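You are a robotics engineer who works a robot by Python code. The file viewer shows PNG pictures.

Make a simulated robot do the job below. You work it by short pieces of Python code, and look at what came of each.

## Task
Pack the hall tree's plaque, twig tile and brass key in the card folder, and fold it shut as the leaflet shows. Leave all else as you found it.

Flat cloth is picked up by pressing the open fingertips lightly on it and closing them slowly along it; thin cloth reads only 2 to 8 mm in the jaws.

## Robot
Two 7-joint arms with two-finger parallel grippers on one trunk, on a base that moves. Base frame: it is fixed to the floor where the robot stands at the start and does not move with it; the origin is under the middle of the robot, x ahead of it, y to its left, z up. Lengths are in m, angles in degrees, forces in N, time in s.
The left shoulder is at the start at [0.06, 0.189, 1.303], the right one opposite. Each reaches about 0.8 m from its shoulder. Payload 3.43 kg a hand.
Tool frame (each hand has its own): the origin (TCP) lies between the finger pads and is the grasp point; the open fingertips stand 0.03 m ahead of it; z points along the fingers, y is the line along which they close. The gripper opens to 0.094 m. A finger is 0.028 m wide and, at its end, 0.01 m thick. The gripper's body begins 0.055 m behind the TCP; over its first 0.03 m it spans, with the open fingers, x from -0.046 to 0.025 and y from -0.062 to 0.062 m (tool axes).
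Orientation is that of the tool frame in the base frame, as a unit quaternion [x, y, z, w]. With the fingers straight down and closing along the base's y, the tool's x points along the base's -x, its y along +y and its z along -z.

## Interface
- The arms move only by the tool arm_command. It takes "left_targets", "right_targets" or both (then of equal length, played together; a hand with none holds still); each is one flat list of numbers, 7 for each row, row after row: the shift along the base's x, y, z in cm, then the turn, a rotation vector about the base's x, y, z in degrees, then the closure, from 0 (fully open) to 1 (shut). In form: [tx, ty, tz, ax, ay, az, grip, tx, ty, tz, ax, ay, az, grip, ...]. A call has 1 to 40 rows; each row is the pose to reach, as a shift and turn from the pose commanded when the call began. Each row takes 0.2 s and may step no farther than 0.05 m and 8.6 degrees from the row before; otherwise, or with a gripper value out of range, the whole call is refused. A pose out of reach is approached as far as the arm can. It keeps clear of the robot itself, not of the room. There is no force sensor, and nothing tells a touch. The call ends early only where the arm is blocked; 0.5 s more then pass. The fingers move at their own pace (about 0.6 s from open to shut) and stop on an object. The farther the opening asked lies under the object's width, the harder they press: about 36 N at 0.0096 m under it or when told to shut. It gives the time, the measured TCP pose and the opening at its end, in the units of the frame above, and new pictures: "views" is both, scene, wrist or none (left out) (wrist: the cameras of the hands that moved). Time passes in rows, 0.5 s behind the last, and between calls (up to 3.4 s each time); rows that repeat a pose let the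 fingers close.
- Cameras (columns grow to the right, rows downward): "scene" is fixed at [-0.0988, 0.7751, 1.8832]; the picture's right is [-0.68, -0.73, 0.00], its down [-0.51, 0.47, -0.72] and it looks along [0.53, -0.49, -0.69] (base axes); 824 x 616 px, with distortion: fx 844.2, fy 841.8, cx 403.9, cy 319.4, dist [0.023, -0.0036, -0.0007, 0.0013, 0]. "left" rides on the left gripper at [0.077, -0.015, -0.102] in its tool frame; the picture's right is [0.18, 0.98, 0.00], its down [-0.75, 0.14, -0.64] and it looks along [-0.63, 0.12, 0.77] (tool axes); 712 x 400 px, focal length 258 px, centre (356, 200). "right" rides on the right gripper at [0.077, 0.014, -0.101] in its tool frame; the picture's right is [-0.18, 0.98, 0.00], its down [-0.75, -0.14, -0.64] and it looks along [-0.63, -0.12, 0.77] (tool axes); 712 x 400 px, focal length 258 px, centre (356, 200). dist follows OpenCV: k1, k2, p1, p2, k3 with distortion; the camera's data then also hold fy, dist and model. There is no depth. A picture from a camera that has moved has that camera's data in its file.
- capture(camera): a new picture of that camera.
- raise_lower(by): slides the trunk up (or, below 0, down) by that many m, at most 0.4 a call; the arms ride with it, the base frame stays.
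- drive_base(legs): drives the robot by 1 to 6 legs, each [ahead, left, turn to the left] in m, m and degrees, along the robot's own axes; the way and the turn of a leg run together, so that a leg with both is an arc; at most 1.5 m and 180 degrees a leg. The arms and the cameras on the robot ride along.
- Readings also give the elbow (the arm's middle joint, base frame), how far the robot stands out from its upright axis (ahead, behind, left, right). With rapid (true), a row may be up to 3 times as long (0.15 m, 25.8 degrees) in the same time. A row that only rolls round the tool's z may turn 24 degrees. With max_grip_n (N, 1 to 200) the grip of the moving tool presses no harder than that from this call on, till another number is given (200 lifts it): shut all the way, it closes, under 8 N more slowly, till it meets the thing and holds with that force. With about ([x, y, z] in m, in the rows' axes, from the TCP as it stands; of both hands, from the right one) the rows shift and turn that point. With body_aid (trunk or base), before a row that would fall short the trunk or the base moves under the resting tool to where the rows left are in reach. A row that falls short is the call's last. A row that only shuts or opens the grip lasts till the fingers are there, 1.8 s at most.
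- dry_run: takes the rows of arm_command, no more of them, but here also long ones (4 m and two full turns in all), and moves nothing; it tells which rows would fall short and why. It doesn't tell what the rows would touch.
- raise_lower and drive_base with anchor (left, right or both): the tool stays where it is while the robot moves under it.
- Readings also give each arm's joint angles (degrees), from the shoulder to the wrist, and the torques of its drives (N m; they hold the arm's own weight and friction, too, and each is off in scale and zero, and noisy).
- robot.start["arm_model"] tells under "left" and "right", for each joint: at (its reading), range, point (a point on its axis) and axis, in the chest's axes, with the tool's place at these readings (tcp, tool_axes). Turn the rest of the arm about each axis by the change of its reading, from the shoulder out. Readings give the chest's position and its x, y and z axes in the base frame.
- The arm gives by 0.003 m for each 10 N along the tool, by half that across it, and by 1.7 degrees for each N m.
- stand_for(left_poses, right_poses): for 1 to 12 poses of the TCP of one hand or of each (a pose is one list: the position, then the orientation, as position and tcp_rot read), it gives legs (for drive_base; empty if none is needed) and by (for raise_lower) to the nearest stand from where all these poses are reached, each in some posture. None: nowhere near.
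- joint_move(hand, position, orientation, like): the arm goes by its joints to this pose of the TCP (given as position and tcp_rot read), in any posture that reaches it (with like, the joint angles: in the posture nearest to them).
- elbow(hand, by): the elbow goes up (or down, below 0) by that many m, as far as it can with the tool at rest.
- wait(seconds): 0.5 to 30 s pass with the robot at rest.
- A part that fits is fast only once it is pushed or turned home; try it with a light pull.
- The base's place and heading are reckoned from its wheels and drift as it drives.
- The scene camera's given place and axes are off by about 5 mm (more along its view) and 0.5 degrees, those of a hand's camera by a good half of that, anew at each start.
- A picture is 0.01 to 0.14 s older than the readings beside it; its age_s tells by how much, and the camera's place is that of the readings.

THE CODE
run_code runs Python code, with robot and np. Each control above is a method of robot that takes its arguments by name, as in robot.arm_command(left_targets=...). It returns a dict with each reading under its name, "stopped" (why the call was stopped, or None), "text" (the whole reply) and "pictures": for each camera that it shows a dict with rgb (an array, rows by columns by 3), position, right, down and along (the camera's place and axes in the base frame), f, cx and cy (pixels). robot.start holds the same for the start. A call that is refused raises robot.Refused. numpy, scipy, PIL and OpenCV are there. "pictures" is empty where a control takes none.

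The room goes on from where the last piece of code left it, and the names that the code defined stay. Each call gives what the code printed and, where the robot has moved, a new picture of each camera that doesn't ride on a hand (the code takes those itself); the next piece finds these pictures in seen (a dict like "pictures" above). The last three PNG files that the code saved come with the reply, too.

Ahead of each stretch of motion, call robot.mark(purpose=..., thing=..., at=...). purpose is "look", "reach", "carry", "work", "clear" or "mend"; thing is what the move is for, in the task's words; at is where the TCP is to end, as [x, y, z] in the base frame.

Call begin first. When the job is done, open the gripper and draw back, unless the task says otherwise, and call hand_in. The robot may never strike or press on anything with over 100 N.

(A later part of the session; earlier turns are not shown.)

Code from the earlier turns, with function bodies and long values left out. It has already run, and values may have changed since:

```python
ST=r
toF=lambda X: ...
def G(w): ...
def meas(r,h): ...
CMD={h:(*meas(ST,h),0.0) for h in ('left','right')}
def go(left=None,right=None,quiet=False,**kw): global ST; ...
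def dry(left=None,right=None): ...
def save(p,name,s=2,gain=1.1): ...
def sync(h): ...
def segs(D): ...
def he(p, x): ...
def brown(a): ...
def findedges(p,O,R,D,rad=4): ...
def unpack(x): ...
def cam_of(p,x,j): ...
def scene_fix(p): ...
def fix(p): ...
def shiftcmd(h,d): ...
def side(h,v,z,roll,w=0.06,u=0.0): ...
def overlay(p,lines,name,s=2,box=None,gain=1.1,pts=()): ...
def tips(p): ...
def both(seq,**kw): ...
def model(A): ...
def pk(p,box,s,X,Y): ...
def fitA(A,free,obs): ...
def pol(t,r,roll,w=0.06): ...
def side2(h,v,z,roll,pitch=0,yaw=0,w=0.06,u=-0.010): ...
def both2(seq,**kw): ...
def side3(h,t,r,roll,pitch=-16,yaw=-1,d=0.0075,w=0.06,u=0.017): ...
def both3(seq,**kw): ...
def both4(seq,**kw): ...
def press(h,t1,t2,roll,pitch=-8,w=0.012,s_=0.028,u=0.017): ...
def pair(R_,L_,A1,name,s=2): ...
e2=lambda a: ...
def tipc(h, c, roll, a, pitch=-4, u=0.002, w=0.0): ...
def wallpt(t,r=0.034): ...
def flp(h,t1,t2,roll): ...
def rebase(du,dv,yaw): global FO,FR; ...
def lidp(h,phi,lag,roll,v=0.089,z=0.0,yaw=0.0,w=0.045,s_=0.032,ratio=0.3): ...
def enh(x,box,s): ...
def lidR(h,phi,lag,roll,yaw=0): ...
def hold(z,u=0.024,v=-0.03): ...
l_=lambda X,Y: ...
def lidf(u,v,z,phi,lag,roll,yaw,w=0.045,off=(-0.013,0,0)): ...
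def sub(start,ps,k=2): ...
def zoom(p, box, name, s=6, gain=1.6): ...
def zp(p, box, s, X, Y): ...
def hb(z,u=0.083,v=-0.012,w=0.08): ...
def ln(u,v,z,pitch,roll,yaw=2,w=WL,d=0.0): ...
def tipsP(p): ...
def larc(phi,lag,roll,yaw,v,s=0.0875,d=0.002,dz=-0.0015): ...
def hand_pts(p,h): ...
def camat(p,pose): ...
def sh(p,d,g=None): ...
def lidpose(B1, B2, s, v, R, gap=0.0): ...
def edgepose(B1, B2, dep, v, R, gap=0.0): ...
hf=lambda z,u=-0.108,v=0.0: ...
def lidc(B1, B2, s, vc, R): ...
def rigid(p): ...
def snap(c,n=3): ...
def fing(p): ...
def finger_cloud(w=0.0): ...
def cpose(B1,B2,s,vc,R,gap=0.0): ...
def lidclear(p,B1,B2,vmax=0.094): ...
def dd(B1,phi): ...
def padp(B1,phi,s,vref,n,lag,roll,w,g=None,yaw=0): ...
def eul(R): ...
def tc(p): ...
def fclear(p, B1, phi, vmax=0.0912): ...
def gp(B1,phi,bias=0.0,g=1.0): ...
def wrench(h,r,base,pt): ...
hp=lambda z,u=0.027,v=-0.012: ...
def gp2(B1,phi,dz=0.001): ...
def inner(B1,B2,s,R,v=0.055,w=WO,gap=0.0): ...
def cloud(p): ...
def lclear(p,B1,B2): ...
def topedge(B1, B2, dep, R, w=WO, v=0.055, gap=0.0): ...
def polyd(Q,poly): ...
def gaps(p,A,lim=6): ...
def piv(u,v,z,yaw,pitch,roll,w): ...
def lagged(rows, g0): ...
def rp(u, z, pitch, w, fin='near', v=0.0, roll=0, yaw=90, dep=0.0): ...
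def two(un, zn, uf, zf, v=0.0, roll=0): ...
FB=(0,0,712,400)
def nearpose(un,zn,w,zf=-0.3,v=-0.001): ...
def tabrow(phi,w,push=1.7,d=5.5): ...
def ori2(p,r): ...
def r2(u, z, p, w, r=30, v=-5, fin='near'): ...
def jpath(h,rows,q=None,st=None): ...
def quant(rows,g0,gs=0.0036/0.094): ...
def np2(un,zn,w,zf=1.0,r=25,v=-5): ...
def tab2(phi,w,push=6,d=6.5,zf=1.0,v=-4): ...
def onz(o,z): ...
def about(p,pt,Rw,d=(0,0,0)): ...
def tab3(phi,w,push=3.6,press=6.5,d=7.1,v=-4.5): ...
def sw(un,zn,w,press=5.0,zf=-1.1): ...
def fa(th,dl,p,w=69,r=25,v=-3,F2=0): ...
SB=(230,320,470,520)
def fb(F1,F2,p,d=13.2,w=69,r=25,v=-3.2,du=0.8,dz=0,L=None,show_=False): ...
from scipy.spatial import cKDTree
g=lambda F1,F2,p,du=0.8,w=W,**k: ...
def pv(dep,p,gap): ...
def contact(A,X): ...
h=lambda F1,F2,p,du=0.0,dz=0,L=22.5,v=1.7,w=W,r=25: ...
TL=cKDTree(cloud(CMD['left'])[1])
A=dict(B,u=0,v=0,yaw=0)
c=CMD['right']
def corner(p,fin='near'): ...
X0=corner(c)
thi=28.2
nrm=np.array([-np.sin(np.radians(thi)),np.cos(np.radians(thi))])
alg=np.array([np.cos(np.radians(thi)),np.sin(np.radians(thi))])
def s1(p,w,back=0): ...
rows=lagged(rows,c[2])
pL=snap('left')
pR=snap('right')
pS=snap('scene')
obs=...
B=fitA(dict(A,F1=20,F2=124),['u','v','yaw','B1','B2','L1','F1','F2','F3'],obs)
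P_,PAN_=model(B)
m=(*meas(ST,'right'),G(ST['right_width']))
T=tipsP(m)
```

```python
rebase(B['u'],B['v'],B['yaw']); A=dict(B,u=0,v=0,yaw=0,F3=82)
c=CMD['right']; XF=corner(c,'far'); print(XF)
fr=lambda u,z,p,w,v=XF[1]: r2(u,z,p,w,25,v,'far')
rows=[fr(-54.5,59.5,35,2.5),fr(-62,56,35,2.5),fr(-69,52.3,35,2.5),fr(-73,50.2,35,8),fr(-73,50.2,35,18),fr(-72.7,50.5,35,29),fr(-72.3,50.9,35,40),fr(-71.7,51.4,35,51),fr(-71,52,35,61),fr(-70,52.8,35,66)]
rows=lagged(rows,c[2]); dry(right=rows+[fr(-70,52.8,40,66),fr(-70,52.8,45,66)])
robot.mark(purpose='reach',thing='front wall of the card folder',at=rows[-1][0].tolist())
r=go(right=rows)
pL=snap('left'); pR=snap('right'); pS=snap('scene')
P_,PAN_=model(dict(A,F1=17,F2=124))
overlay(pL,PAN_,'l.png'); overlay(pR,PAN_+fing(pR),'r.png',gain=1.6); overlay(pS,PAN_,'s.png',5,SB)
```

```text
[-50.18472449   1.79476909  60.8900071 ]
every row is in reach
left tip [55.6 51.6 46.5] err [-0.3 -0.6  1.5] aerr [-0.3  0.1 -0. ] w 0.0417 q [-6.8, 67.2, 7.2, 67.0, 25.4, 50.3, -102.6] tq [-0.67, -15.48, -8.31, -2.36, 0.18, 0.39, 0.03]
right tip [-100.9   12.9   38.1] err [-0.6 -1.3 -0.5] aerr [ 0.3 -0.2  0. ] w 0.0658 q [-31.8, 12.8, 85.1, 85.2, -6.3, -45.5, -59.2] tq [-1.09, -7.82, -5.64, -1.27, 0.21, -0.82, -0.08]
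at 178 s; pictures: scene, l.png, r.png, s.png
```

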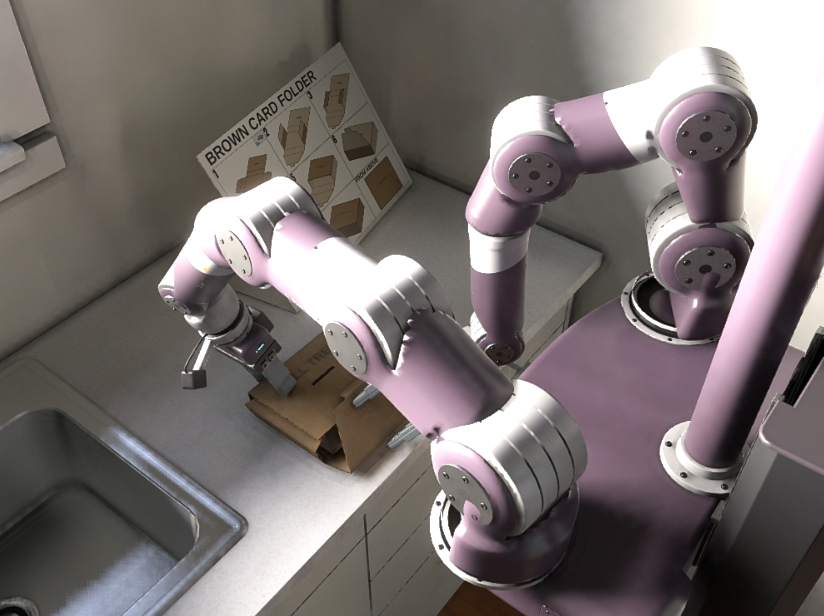

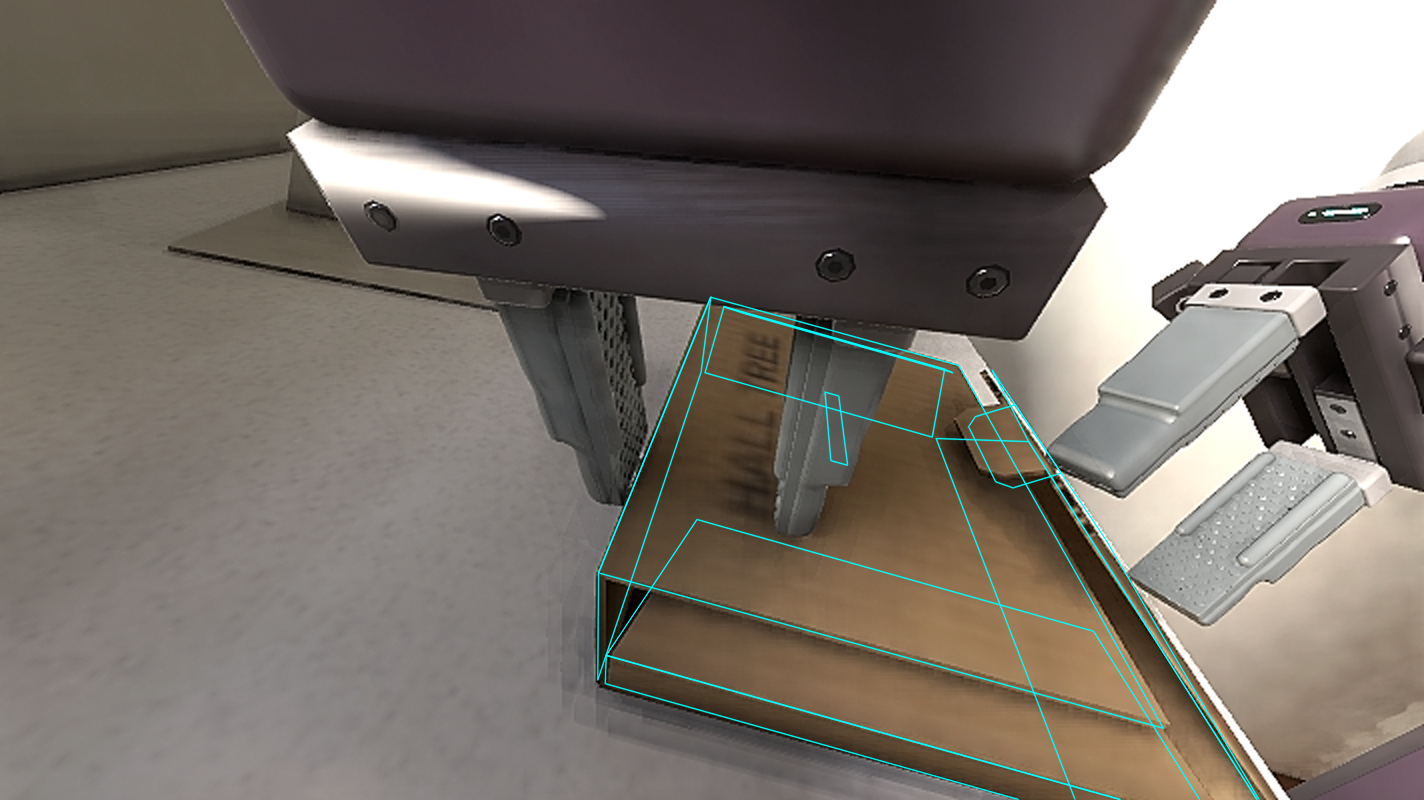

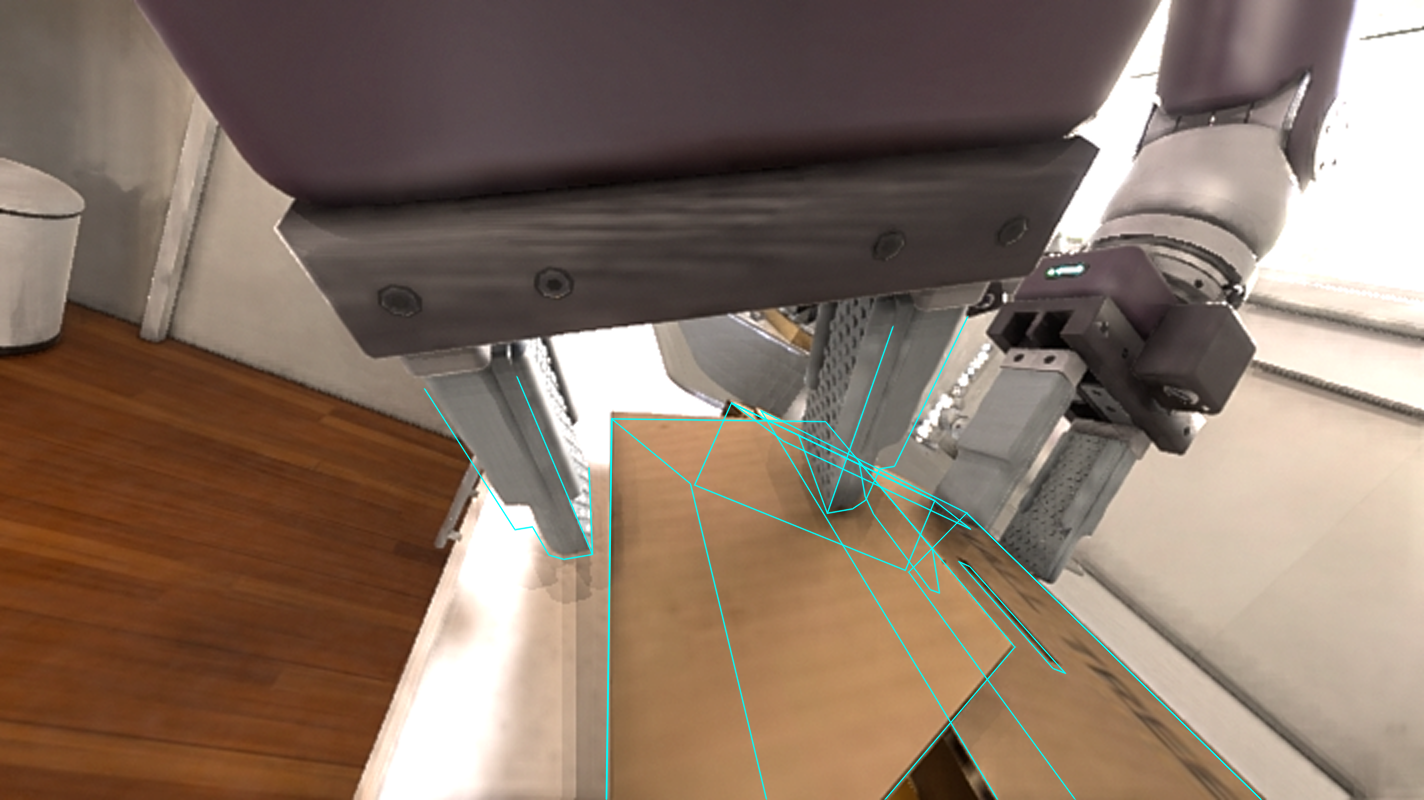

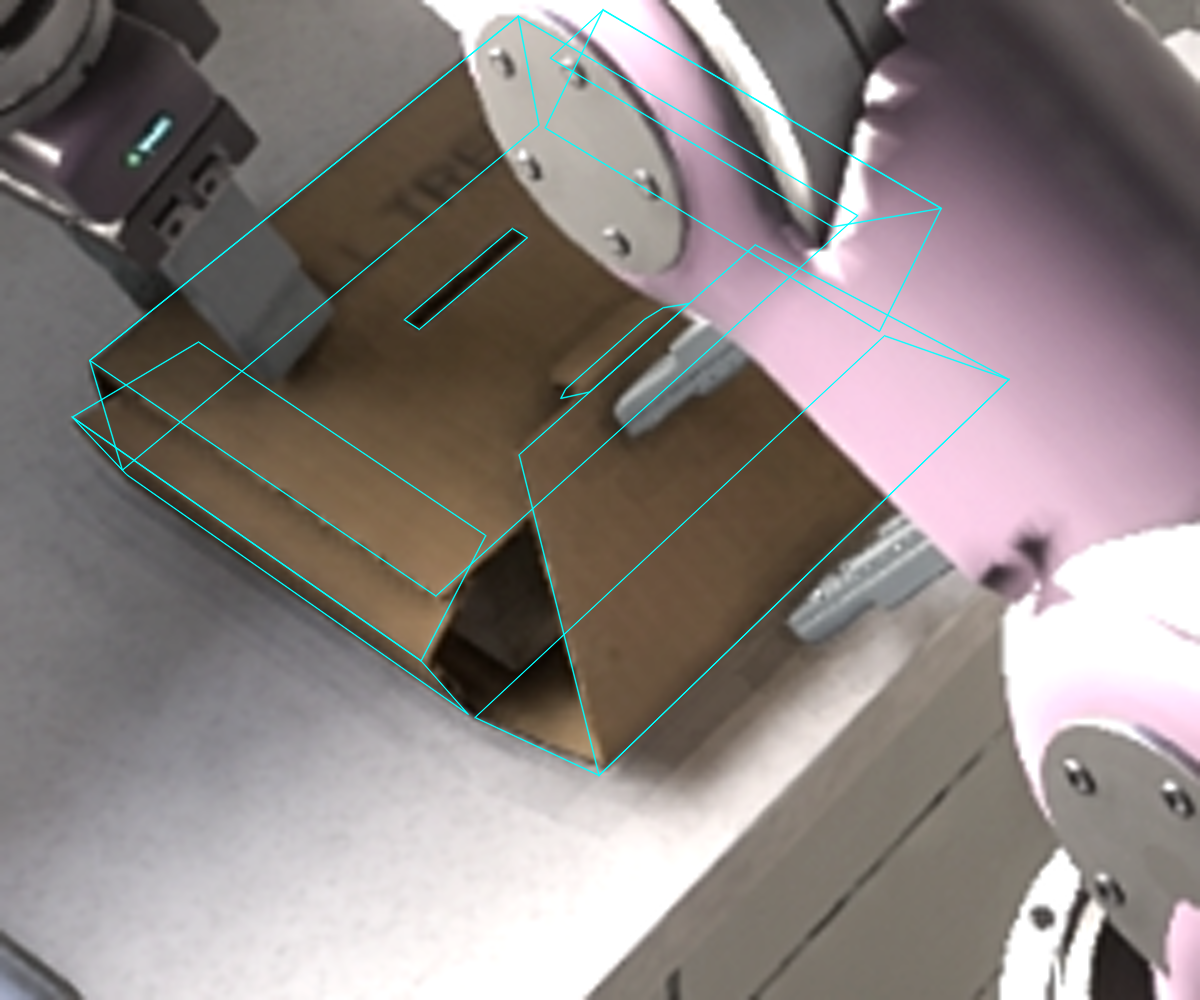

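```python
bT=(900,340,1200,600); zoom(pL,bT,'b.png',8,1.6); zoom(pS,(640,720,800,840),'a.png',14,2.0)
```

```text
at 178 s; pictures: b.png, a.png
```

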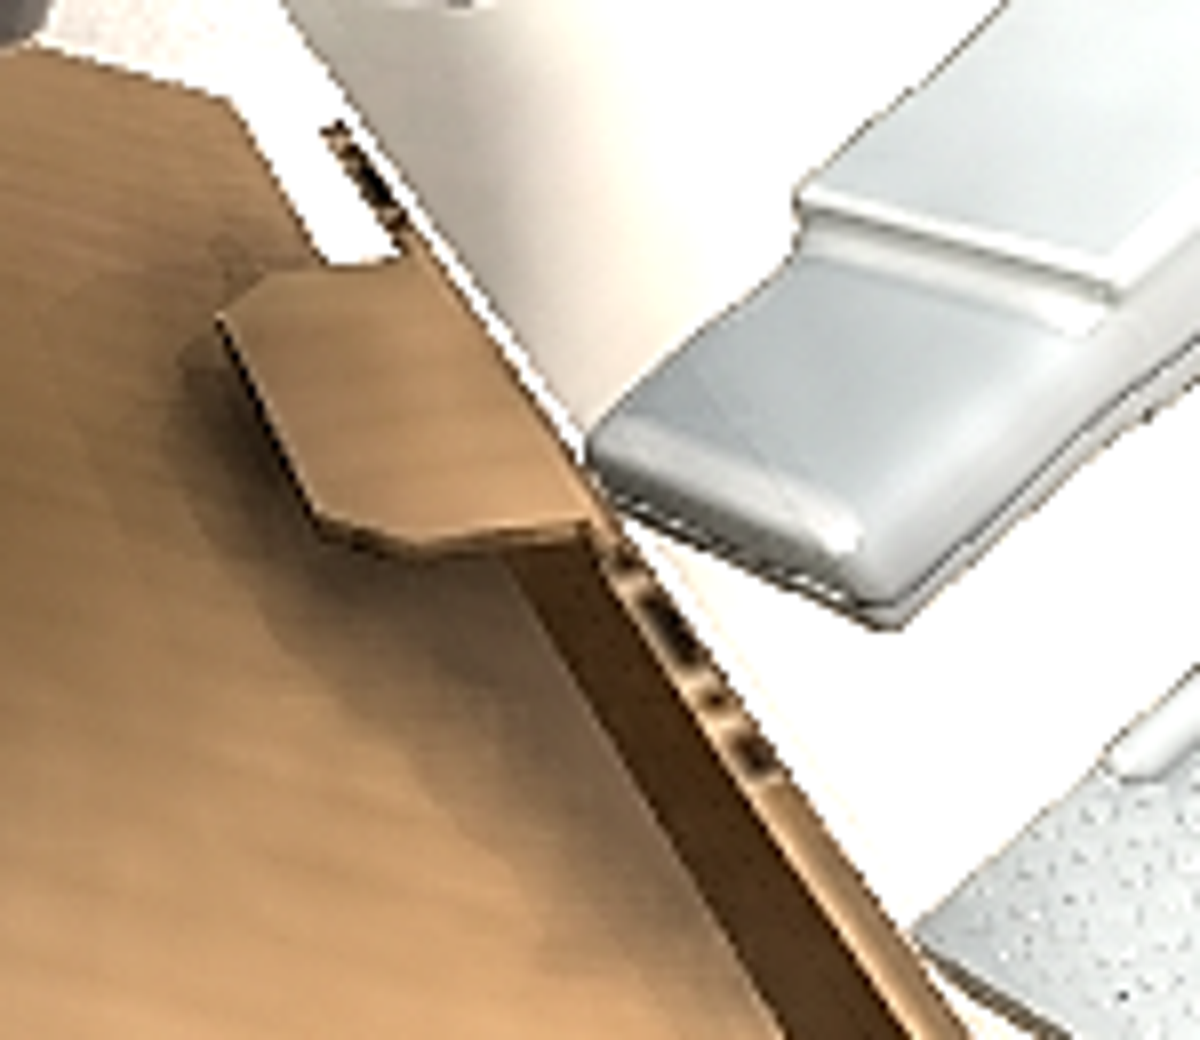

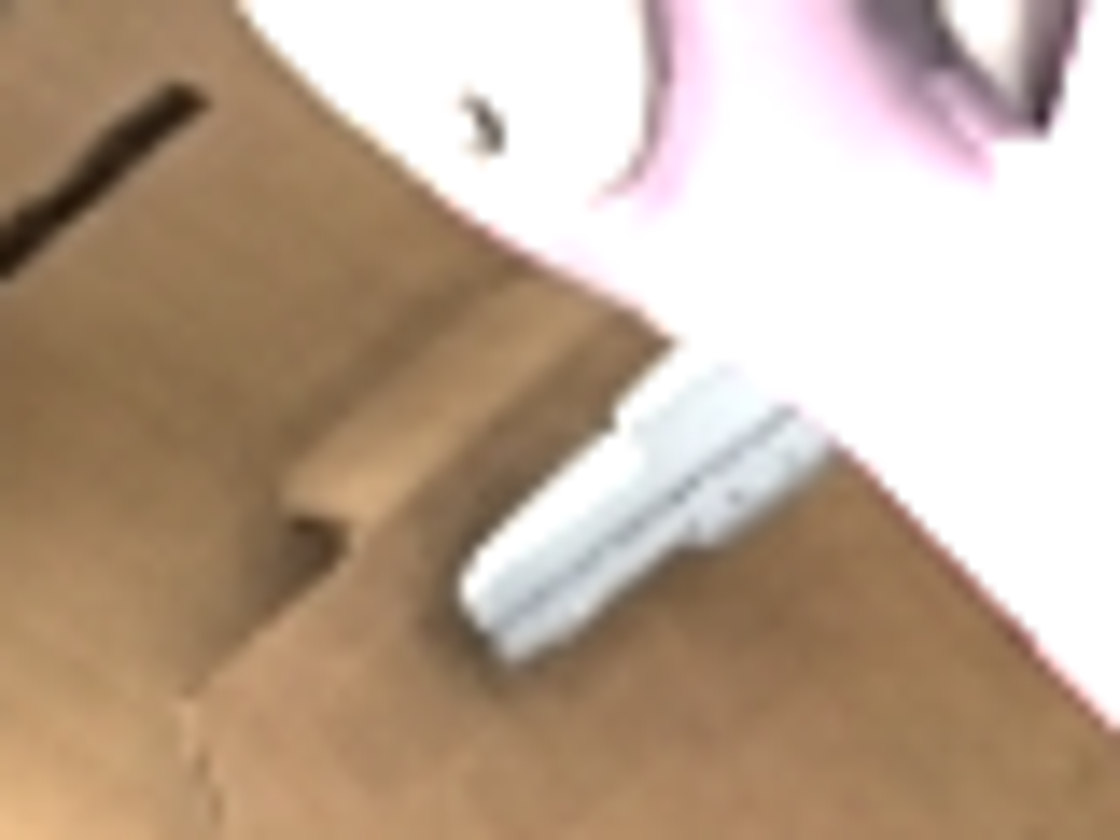

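```python
obs=[('F1l',pk(pS,SB,5,601,766)),('F2l',pk(pS,SB,5,520,452)),('L1b',pk(pS,SB,5,73,416)),('B1l',pk(pS,SB,5,90,358)),('L1f',pk(pS,SB,5,423,659)),('T2l',zp(pS,(640,720,800,840),14,280,490)),
('F2r',pk(pR,FB,2,1013,647)),('F1l',pk(pR,FB,2,612,414)),
('B0l',pk(pL,FB,2,597,682)),('B1l',pk(pL,FB,2,600,572)),('L1b',pk(pL,FB,2,606,654)),('F2l',zp(pL,bT,8,765,778)),('F2r',zp(pL,bT,8,332,125)),('T2l',zp(pL,bT,8,320,528)),('T2r',zp(pL,bT,8,218,322)),('T1l',zp(pL,bT,8,412,550)),('T0l',zp(pL,bT,8,592,532)),('B2l',pk(pL,FB,2,1163,726))]
B=fitA(dict(A,F1=18,F2=124),['u','v','yaw','B1','B2','L1','F1','F2','F3'],obs)
P_,PAN_=model(B); print({k:(P_[k]*1000).round(1) for k in['T2l','T0l','F1l','B2l','S0l','S1l']})
m=(*meas(ST,'right'),G(ST['right_width'])); T=tipsP(m); print(T.round(1)[4:]); print('L,off',[contact(B,t) for t in T[4:]])
overlay(pL,PAN_,'l.png',8,(712-600,400-300,712-450,400-170),1.6)
```

```text
{'u': -0.5, 'v': 0.1, 'yaw': -0.2, 'B1': 83.2, 'B2': 96.1, 'L1': 70.1, 'F1': 19.8, 'F2': 124.4, 'F3': 64.6} res [-1.1  0.8 -2.1  0.  -0.1  0.1 -0.1  0.3 -0.5  0.4 -0.2 -0.2 -2.8 -3.
 -1.4 -0.  -0.5  1.3  1.1 -0.  -0.3  0.1 -0.7 -2.9 -0.8  0.2 -1.7 -0.1
 -1.8  1.2  1.  -1.4 -1.2 -0.5 -0.8 -1.2]
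{'T2l': array([-36. ,  17.2,  53.8]), 'T0l': array([-52.6,  21.6,  62.9]), 'F1l': array([-117.7,   91.7,   15.8]), 'B2l': array([-60.6,  91.5,  46.3]), 'S0l': array([15.9, 23.2, 45.4]), 'S1l': array([ 9.9, 23.3, 45.5])}
[[-7.050e+01  1.000e-01  5.220e+01]
 [-6.440e+01  1.000e-01  5.650e+01]
 [-1.243e+02  3.000e-01  1.430e+01]
 [-1.305e+02  3.000e-01  1.000e+01]]
L,off [(np.float64(59.8), np.float64(1.7)), (np.float64(67.3), np.float64(1.6)), (np.float64(-6.0), np.float64(2.4)), (np.float64(-13.5), np.float64(2.5))]
at 178 s; pictures: l.png
```

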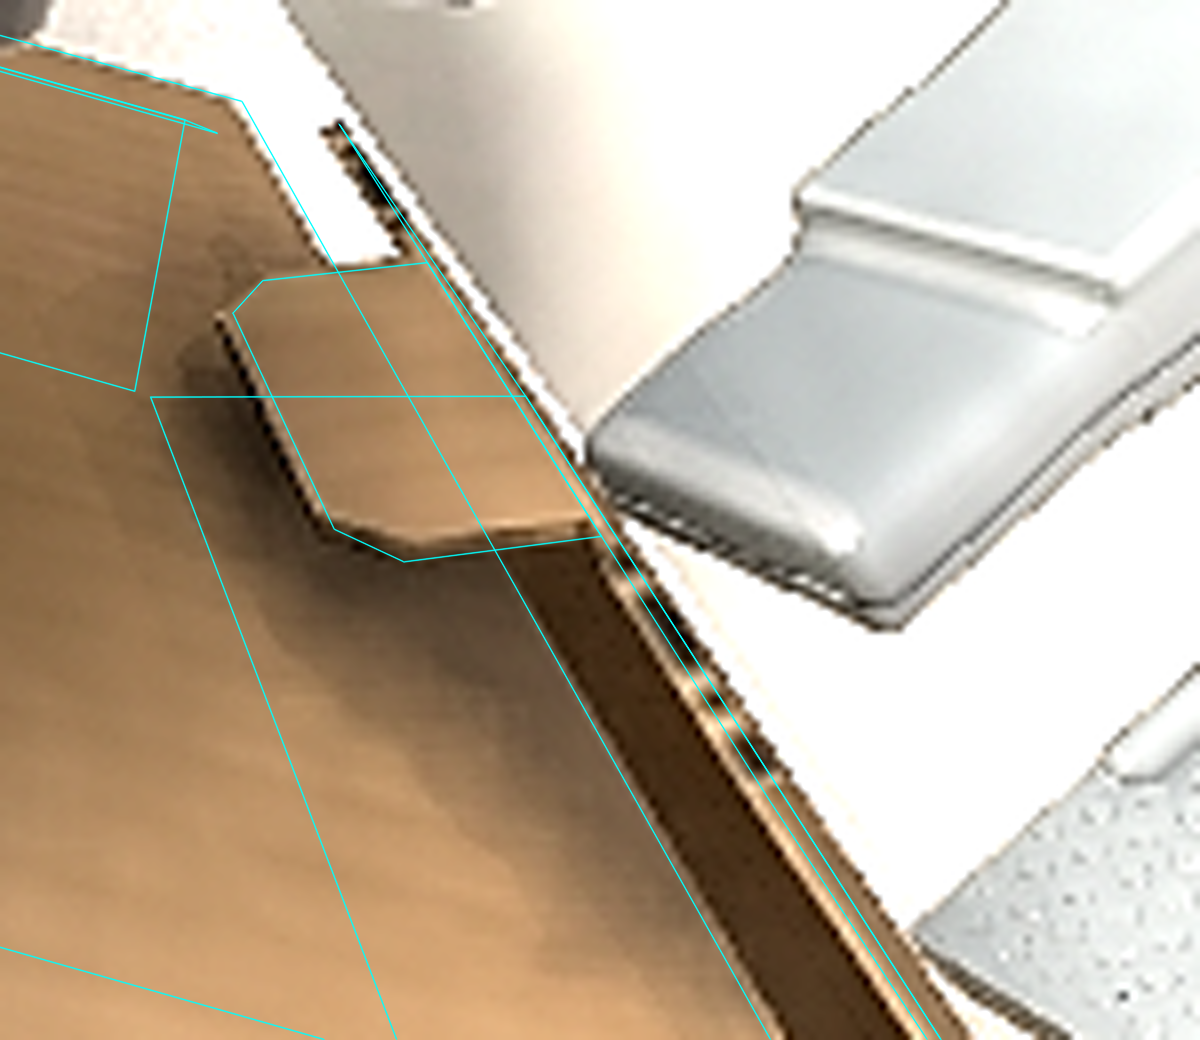

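```python
rebase(B['u'],B['v'],B['yaw']); A=dict(B,u=0,v=0,yaw=0)
c=CMD['right']; XF=corner(c,'far'); print(XF,corner(c))
def wp_(F1,p,dl,w=66,dep=7,gap=0,v=2.0,dz=0,r=25):
    a=np.radians(F1); e=np.array([-np.cos(a),np.sin(a)]); n=np.array([-np.sin(a),-np.cos(a)]); F=np.array([-70.9+dl,-1+dz]); q=np.radians(p)
    if F1<90-p: X=F+49.6*e-(1+gap)*np.array([np.cos(q),np.sin(q)])+dep*np.array([np.sin(q),-np.cos(q)])
    else: X=F+(49.6-dep)*e+(1+gap)*n
    return r2(X[0],X[1],p,w,r,v)
path=[(21,44,0,66,7,3),(23,44,1.5,66,7,0),(26,44,4),(30,44,6.5),(35,44,8),(40,42,9),(45,40,9),(48,38.5,9)]
rows=[fr(XF[0],XF[2]+0.3,39.5,66,XF[1]),fr(XF[0],XF[2]+0.5,44,66,XF[1])]+[wp_(*x) for x in path]
for p in rows: print(corner(p).round(1),corner(p,'far').round(1),gaps(p,dict(A,F1=0,F2=0),3)['zmin'])
nx=[wp_(*x) for x in[(56,34,9),(66,28,9),(76,24,8.5),(82,22,8),(90,8,8)]]
dry(right=rows+nx)
robot.mark(purpose='work',thing='front wall of the card folder',at=nx[-2][0].tolist())
r=go(right=rows)
pL=snap('left'); pR=snap('right'); pS=snap('scene')
P_,PAN_=model(dict(A,F1=48,F2=100,u=7,B1=91,B2=89))
overlay(pL,PAN_,'l.png'); overlay(pR,PAN_+fing(pR),'r.png',gain=1.5); overlay(pS,PAN_,'s.png',5,SB)
```

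```text
[-69.50549243   1.45215849  52.8       ] [-123.56919798    1.26343979   14.9439552 ]
[-120.4    1.5   11.1] [-69.5   1.5  53.1] 6.2
[-117.     1.5    7.5] [-69.5   1.5  53.3] 2.0
[-115.2    2.     9. ] [-67.7   2.   54.8] 3.5
[-110.9    2.    12.7] [-63.4   2.   58.5] 7.2
[-107.3    2.    15. ] [-59.9   2.   60.9] 9.6
[-103.2    2.    18.1] [-55.7   2.   63.9] 12.6
[-99.4   2.   21.7] [-51.9   2.   67.6] 16.3
[-96.   2.  25.] [-46.9   2.   69.2] 19.8
[-93.2   2.   28.1] [-42.7   2.   70.5] 23.1
[-91.5   2.   29.8] [-39.9   2.   70.8] 25.0
every row is in reach
left tip [55.3 52.1 46.8] err [-0.9 -0.2  1.8] aerr [-0.3  0.1 -0. ] w 0.0417 q [-6.8, 67.4, 7.3, 66.9, 25.4, 50.2, -102.7] tq [-0.95, -15.25, -7.54, -1.47, 0.17, 0.63, -0.02]
right tip [-70.9  14.3  53.9] err [-1.6 -0.  -0.9] aerr [0.2 0.  0.2] w 0.0664 q [-29.5, 16.2, 78.5, 87.2, -6.5, -46.9, -62.2] tq [-1.09, -10.28, -8.28, -3.34, 0.38, -1.74, -0.1]
at 180 s; pictures: scene, l.png, r.png, s.png
```

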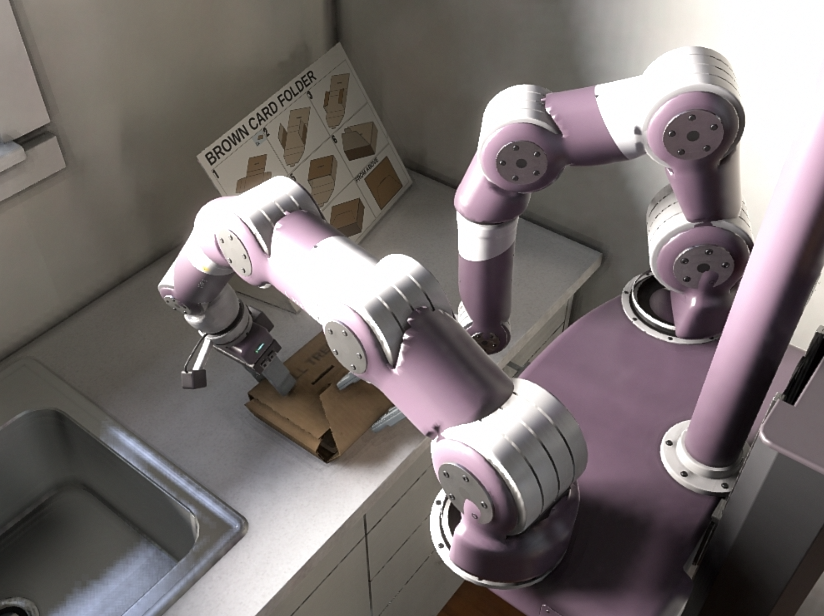

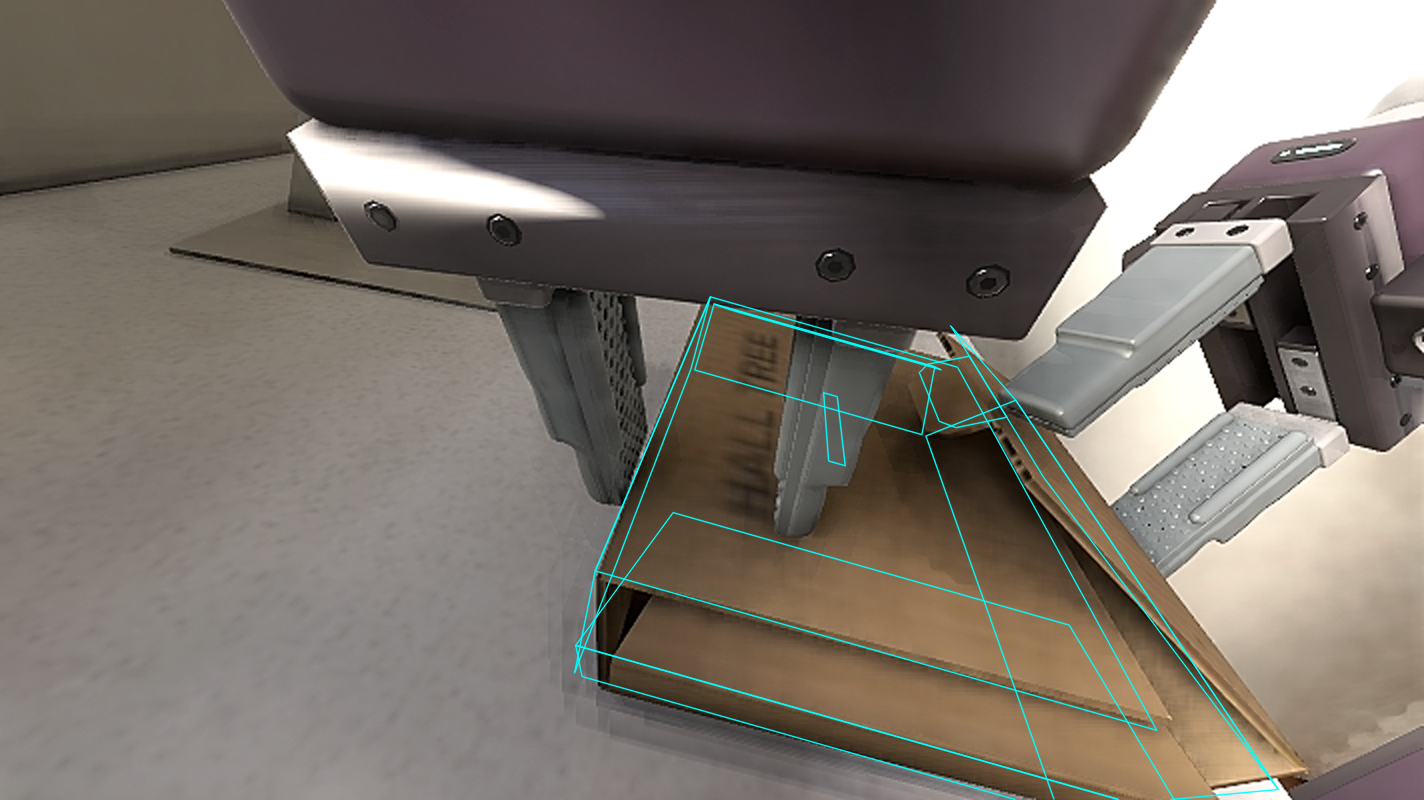

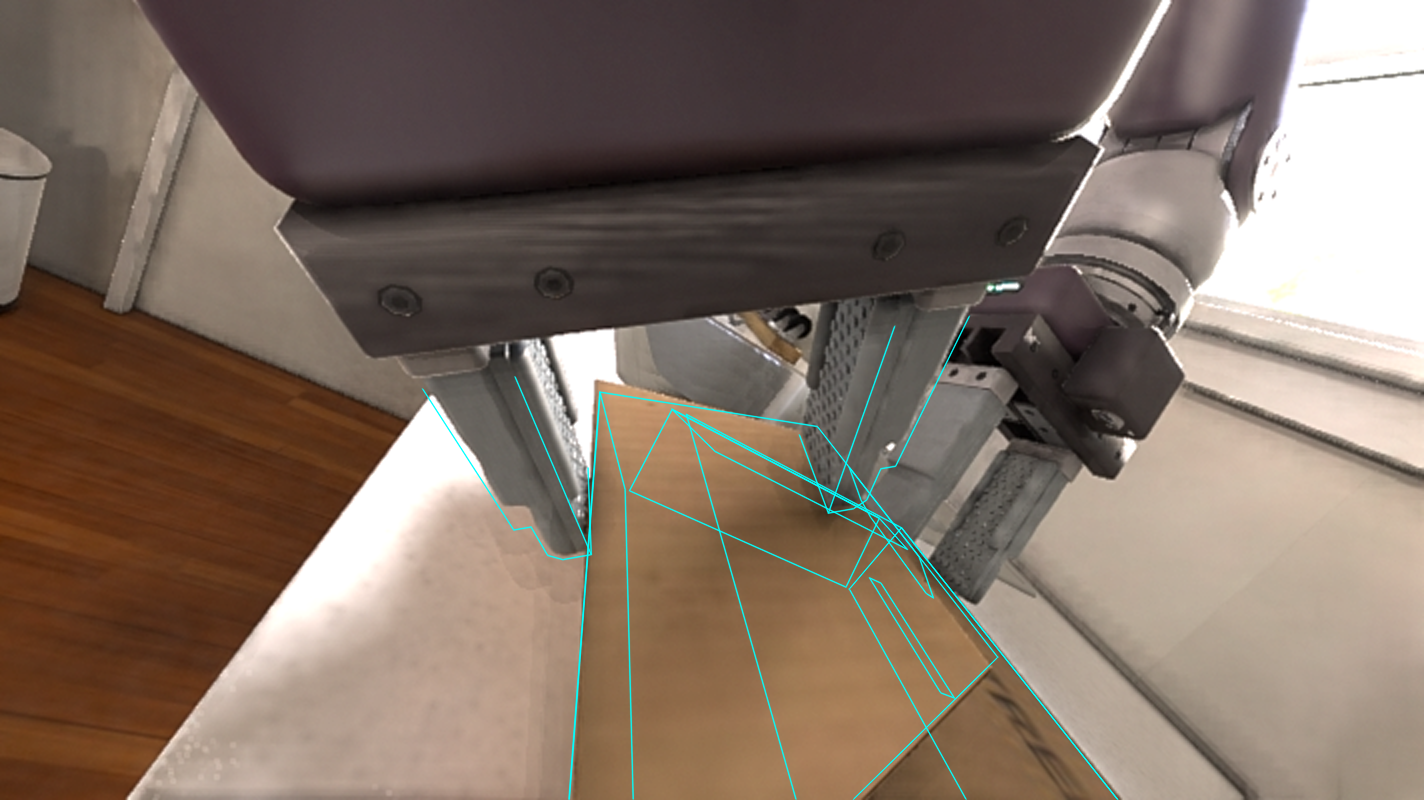

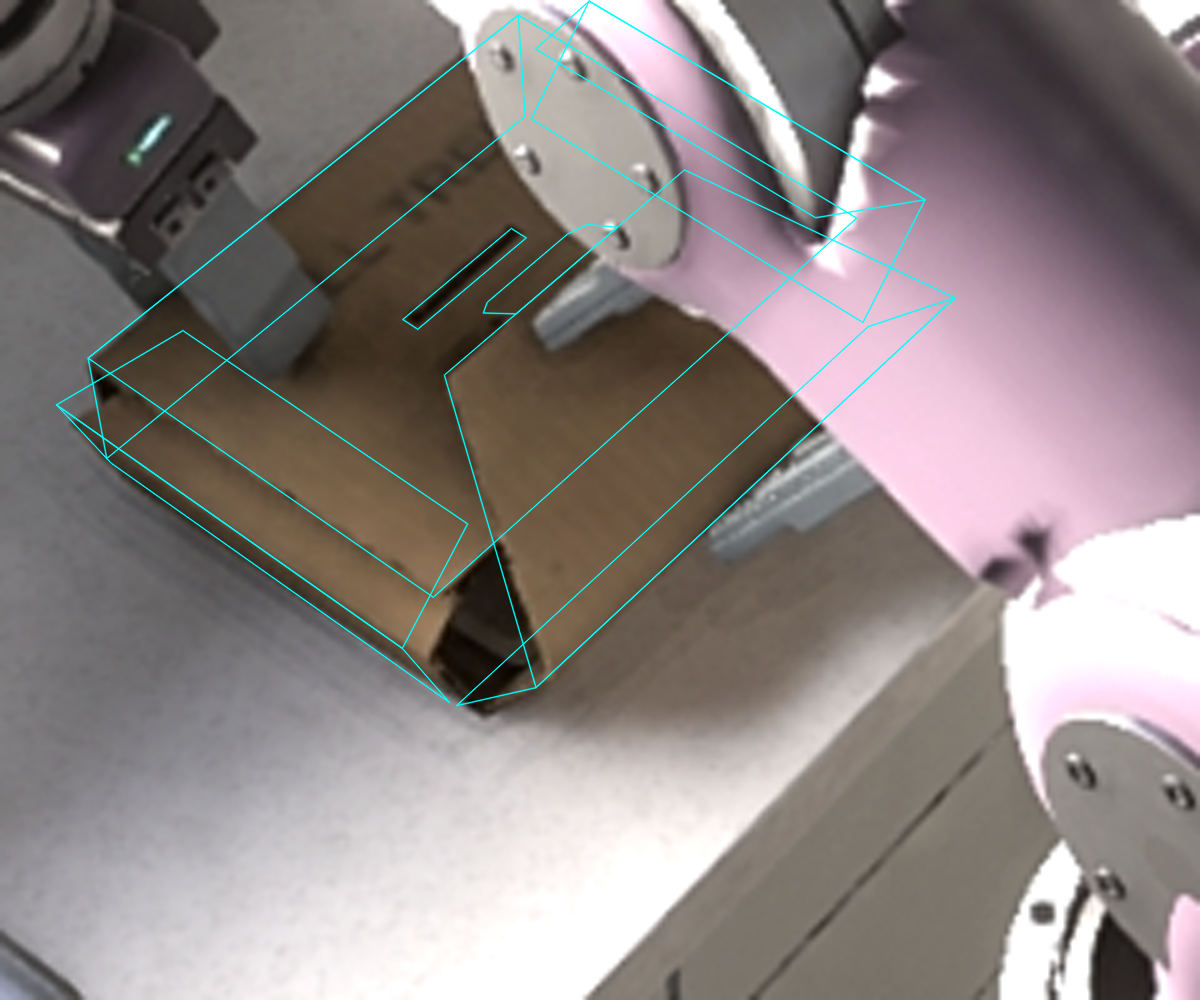

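```python
obs=[('F1l',pk(pS,SB,5,545,678)),('F2l',pk(pS,SB,5,444,375)),('L1b',pk(pS,SB,5,76,419)),('B1l',pk(pS,SB,5,89,358)),('L1f',pk(pS,SB,5,427,659)),('F0l',pk(pS,SB,5,483,715)),
('F2r',pk(pR,FB,2,997,657)),('F1l',pk(pR,FB,2,597,382)),
('B0l',pk(pL,FB,2,602,687)),('B1l',pk(pL,FB,2,599,575)),('L1b',pk(pL,FB,2,610,660)),('F2l',pk(pL,FB,2,1028,482)),('F2r',pk(pL,FB,2,941,335)),('F1l',pk(pL,FB,2,1306,775)),('T2l',pk(pL,FB,2,926,429)),('B2l',pk(pL,FB,2,1168,718))]
B=fitA(dict(A,F1=58,F2=92),['u','v','yaw','B1','B2','L1','F1','F2','F3'],obs)
B2=fitA(B,['u','v','yaw','B1','B2','L1','F1','F2','F3','ry','z'],obs)
P_,PAN_=model(B); print({k:(P_[k]*1000).round(1) for k in['T2l','T0l','F1l','B2l','S0l','S1l']})
m=(*meas(ST,'right'),G(ST['right_width'])); T=tipsP(m); print(T.round(1)[4:]); print('L,off',[contact(B,t) for t in T[4:]])
overlay(pL,PAN_,'l.png'); overlay(pS,PAN_,'s.png',5,SB)
```

```text
{'u': -0.7, 'v': 0.4, 'yaw': 0.6, 'B1': 81.0, 'B2': 97.0, 'L1': 70.3, 'F1': 57.0, 'F2': 96.7, 'F3': 62.8} res [-0.5  0.4 -1.   0.4 -0.3  0.4 -0.5  0.9 -0.2  0.8 -0.8  1.1 -0.5 -5.3
 -1.4  0.8 -0.1  1.2  1.8 -0.9 -1.4 -0.1 -1.9  0.2 -0.2  3.4  2.1 -3.
 -2.   0.5 -1.2 -1.7]
{'u': -0.2, 'v': 0.5, 'yaw': 0.7, 'B1': 81.7, 'B2': 97.0, 'L1': 70.2, 'F1': 55.7, 'F2': 98.2, 'F3': 62.2, 'ry': 0.3, 'z': -0.2} res [-0.1  0.1 -0.9  0.4 -0.7  0.2 -0.7  0.8 -0.4  0.2 -0.9  0.4 -0.9 -5.5
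 -1.3  1.7  0.3  1.2  1.7 -0.7 -0.6  0.1 -2.   0.2  0.1  3.4  0.1 -2.2
 -2.   0.5 -1.2 -1.7]
{'T2l': array([-11.3,  17.3,  65. ]), 'T0l': array([-26.6,  21.4,  76.3]), 'F1l': array([-99.6,  90.6,  40.6]), 'B2l': array([-60.3,  91. ,  49.2]), 'S0l': array([17.2, 23.8, 46.5]), 'S1l': array([11.2, 23.7, 46.7])}
[[-41.2   1.7  69.8]
 [-35.3   1.7  74.5]
 [-93.2   1.6  28.5]
 [-99.    1.6  23.9]]
L,off [(np.float64(64.5), np.float64(0.7)), (np.float64(71.8), np.float64(2.3)), (np.float64(-0.5), np.float64(-13.2)), (np.float64(-7.8), np.float64(-14.8))]
at 180 s; pictures: l.png, s.png
```

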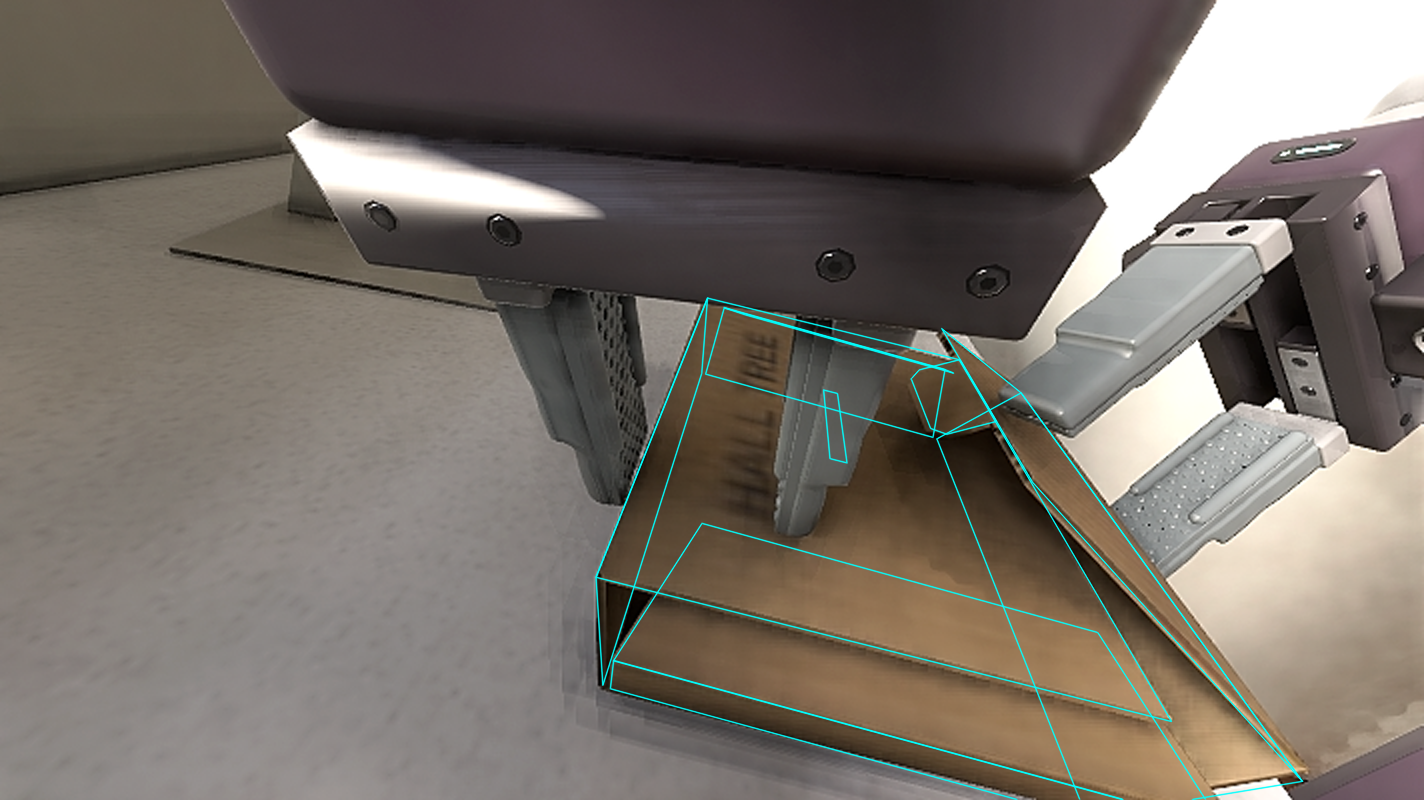

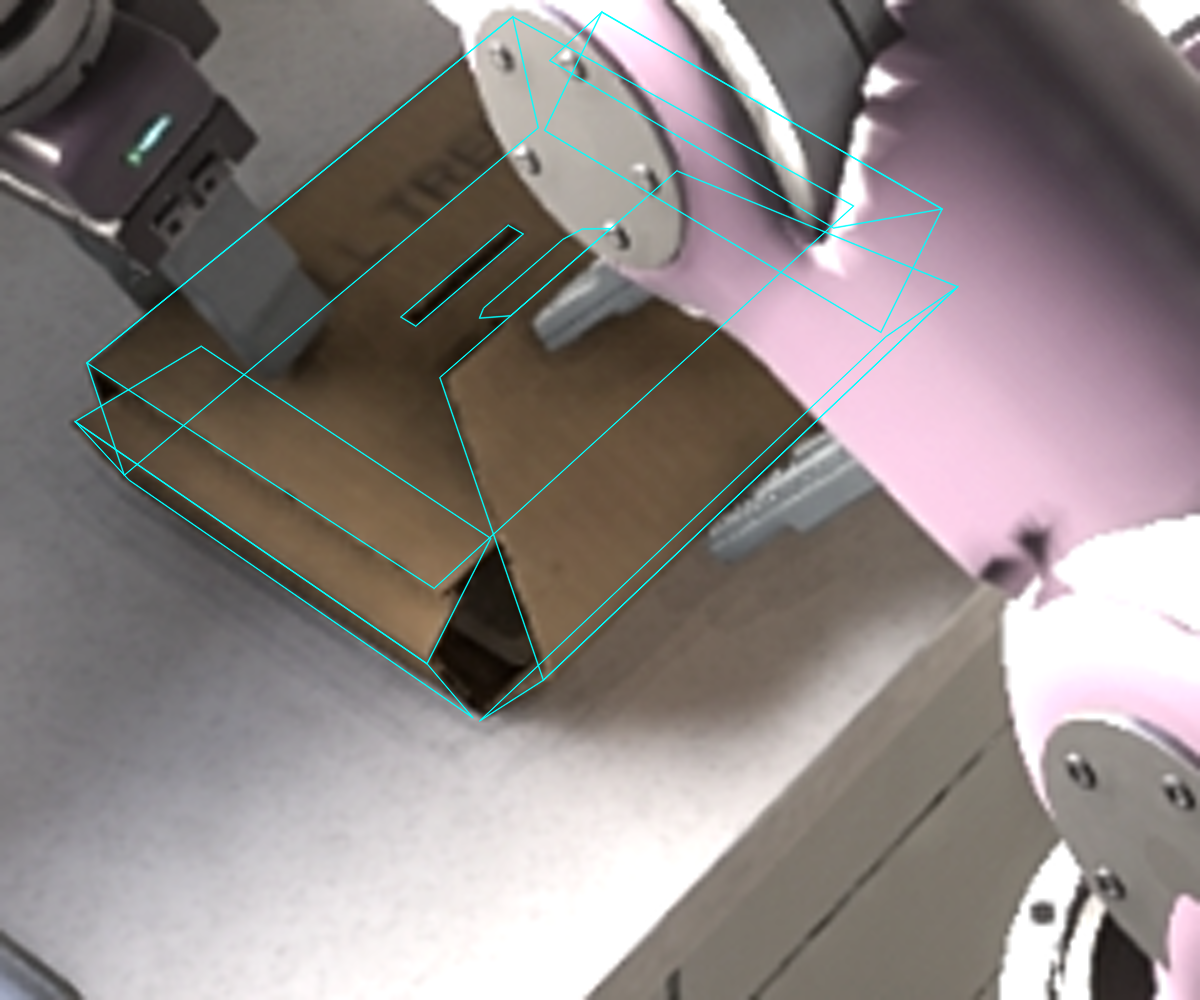

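```python
rebase(B['u'],B['v'],B['yaw']); A=dict(B,u=0,v=0,yaw=0)
c=CMD['right']; cl=CMD['left']; print(corner(c),corner(c,'far'))
def two2(F1,th,sn=37,w=66,on=1.0,of=1.0,off=(0,0),v=2.0,r=25):
    a=np.radians(F1); t=np.radians(th); e=np.array([-np.cos(a),np.sin(a)]); n=np.array([-np.sin(a),-np.cos(a)]); F=np.array([-70.9,-1])
    N=F+sn*e+on*n; H=F+49.6*e; f=np.array([np.cos(t),np.sin(t)]); m=np.array([-np.sin(t),np.cos(t)])
    d=H+of*m-N; L=-d@f+np.sqrt(w*w-(d@m)**2); Q=H+of*m+L*f; p=np.degrees(np.arctan2(*(Q-N)[::-1]))
    return r2(N[0]+off[0],N[1]+off[1],p,w,r,v),p,L
def tabtip(F1,th,F3):
    a=np.radians(F1); t=np.radians(th); H=np.array([-70.9-49.6*np.cos(a),-1+49.6*np.sin(a)]); Rt=H+80.6*np.array([np.cos(t),np.sin(t)]); q=t-np.radians(F3)
    return Rt,Rt+19*np.array([np.cos(q),np.sin(q)])
ps,p,L=two2(57,26.3,36.5,on=2.0,of=0.7); print(corner(ps),corner(ps,'far'),p,L)
path=[(60,24.7),(65,21.8),(70,18.8),(75,16),(78.5,14.2),(80,13.4)]
rows=[]
for F1,th in path:
    ps,p,L=two2(F1,th,37,on=2.0,of=0.7,off=(1.3,0.3)); rows.append(ps); print(F1,th,round(p,1),round(L,1),corner(ps).round(1),[x.round(1) for x in tabtip(F1,th,63)],round(TL.query(cloud(ps)[1])[0].min()*1000))
lrows=[sh(cl,(0,0,-0.0013*min(1,(k+1)/3))) for k in range(len(rows))]
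fin=two2(96,0,37)[0]; TL=cKDTree(cloud(CMD['left'])[1]); print(TL.query(cloud(fin)[1])[0].min())
dry(left=lrows,right=rows+[two2(88,7,37)[0],fin]); jpath('right',[rows[-1],fin])
```

```text
[-90.79214954   2.55089566  29.75921161] [-39.14284331   2.01000561  70.84517763]
[-92.45666591   2.          28.52219766] [-40.80226056   2.          69.60531351] 38.49683848081497 64.0522638860744
60 24.7 36.4 63.8 [-89.8   2.   30.3] [array([-22.5,  75.6]), array([-7.6, 63.9])] 67
65 21.8 33.5 63.3 [-87.   2.  32.] [array([-17. ,  73.9]), array([-2.7, 61.4])] 62
70 18.8 30.5 62.9 [-84.1   2.   33.4] [array([-11.6,  71.6]), array([ 2.1, 58.3])] 57
75 16 27.6 62.4 [-81.1   2.   34.5] [array([-6.3, 69.1]), array([ 6.7, 55.2])] 52
78.5 14.2 25.7 62.1 [-78.9   2.   35.2] [array([-2.7, 67.4]), array([ 9.9, 53.1])] 49
80 13.4 24.9 61.9 [-78.    2.   35.4] [array([-1.1, 66.5]), array([11.2, 52.1])] 48
0.029946720780496382
every row is in reach
[-50.5  14.2  54.5] 0.0 [-23.  22.  64.  89. -28. -29. -43.]
[-36.9  14.2  48.2] 0.0 [-19.  39.  37.  95. -63. -22.  -9.]
at 180 s; pictures: scene
```

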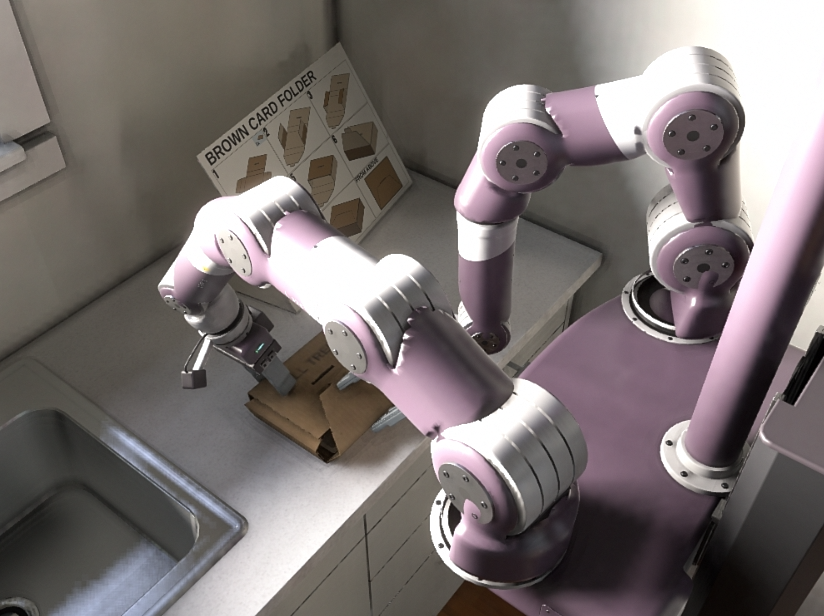

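```python
path=[(60,24.7),(65,21.6),(70,18.4),(74.5,15.7),(77,14.3)]
rows=[two2(F1,th,37,on=2.0,of=0.7,off=(1.3,0.3))[0] for F1,th in path]
lrows=[sh(cl,(0,0,-0.0013*min(1,(k+1)/3))) for k in range(len(rows))]
robot.mark(purpose='work',thing='front flap and tab of the card folder',at=rows[-1][0].tolist())
r=go(left=lrows,right=rows)
pL=snap('left',5); pR=snap('right',5); pS=snap('scene',5)
P_,PAN_=model(dict(A,F1=77,F2=88.7,B2=99))
overlay(pL,PAN_,'l.png',gain=1.4); overlay(pR,PAN_+fing(pR),'r.png',gain=1.7); overlay(pS,PAN_,'s.png',5,SB,1.5)
```

```text
left tip [56.7 50.4 45.8] err [-0.8 -0.9  2.1] aerr [-0.3  0.1  0. ] w 0.0419 q [-6.9, 67.5, 7.3, 66.8, 25.5, 50.2, -102.6] tq [-0.74, -14.9, -7.28, -1.34, 0.04, 0.48, -0.05]
right tip [-53.1  14.1  53.6] err [-0.3 -0.3 -0.9] aerr [0.1 0.  0.2] w 0.0664 q [-23.2, 19.5, 67.0, 87.6, -27.5, -30.2, -44.2] tq [-0.94, -11.71, -8.49, -3.33, 0.37, -1.34, -0.07]
at 182 s; pictures: scene, l.png, r.png, s.png
```

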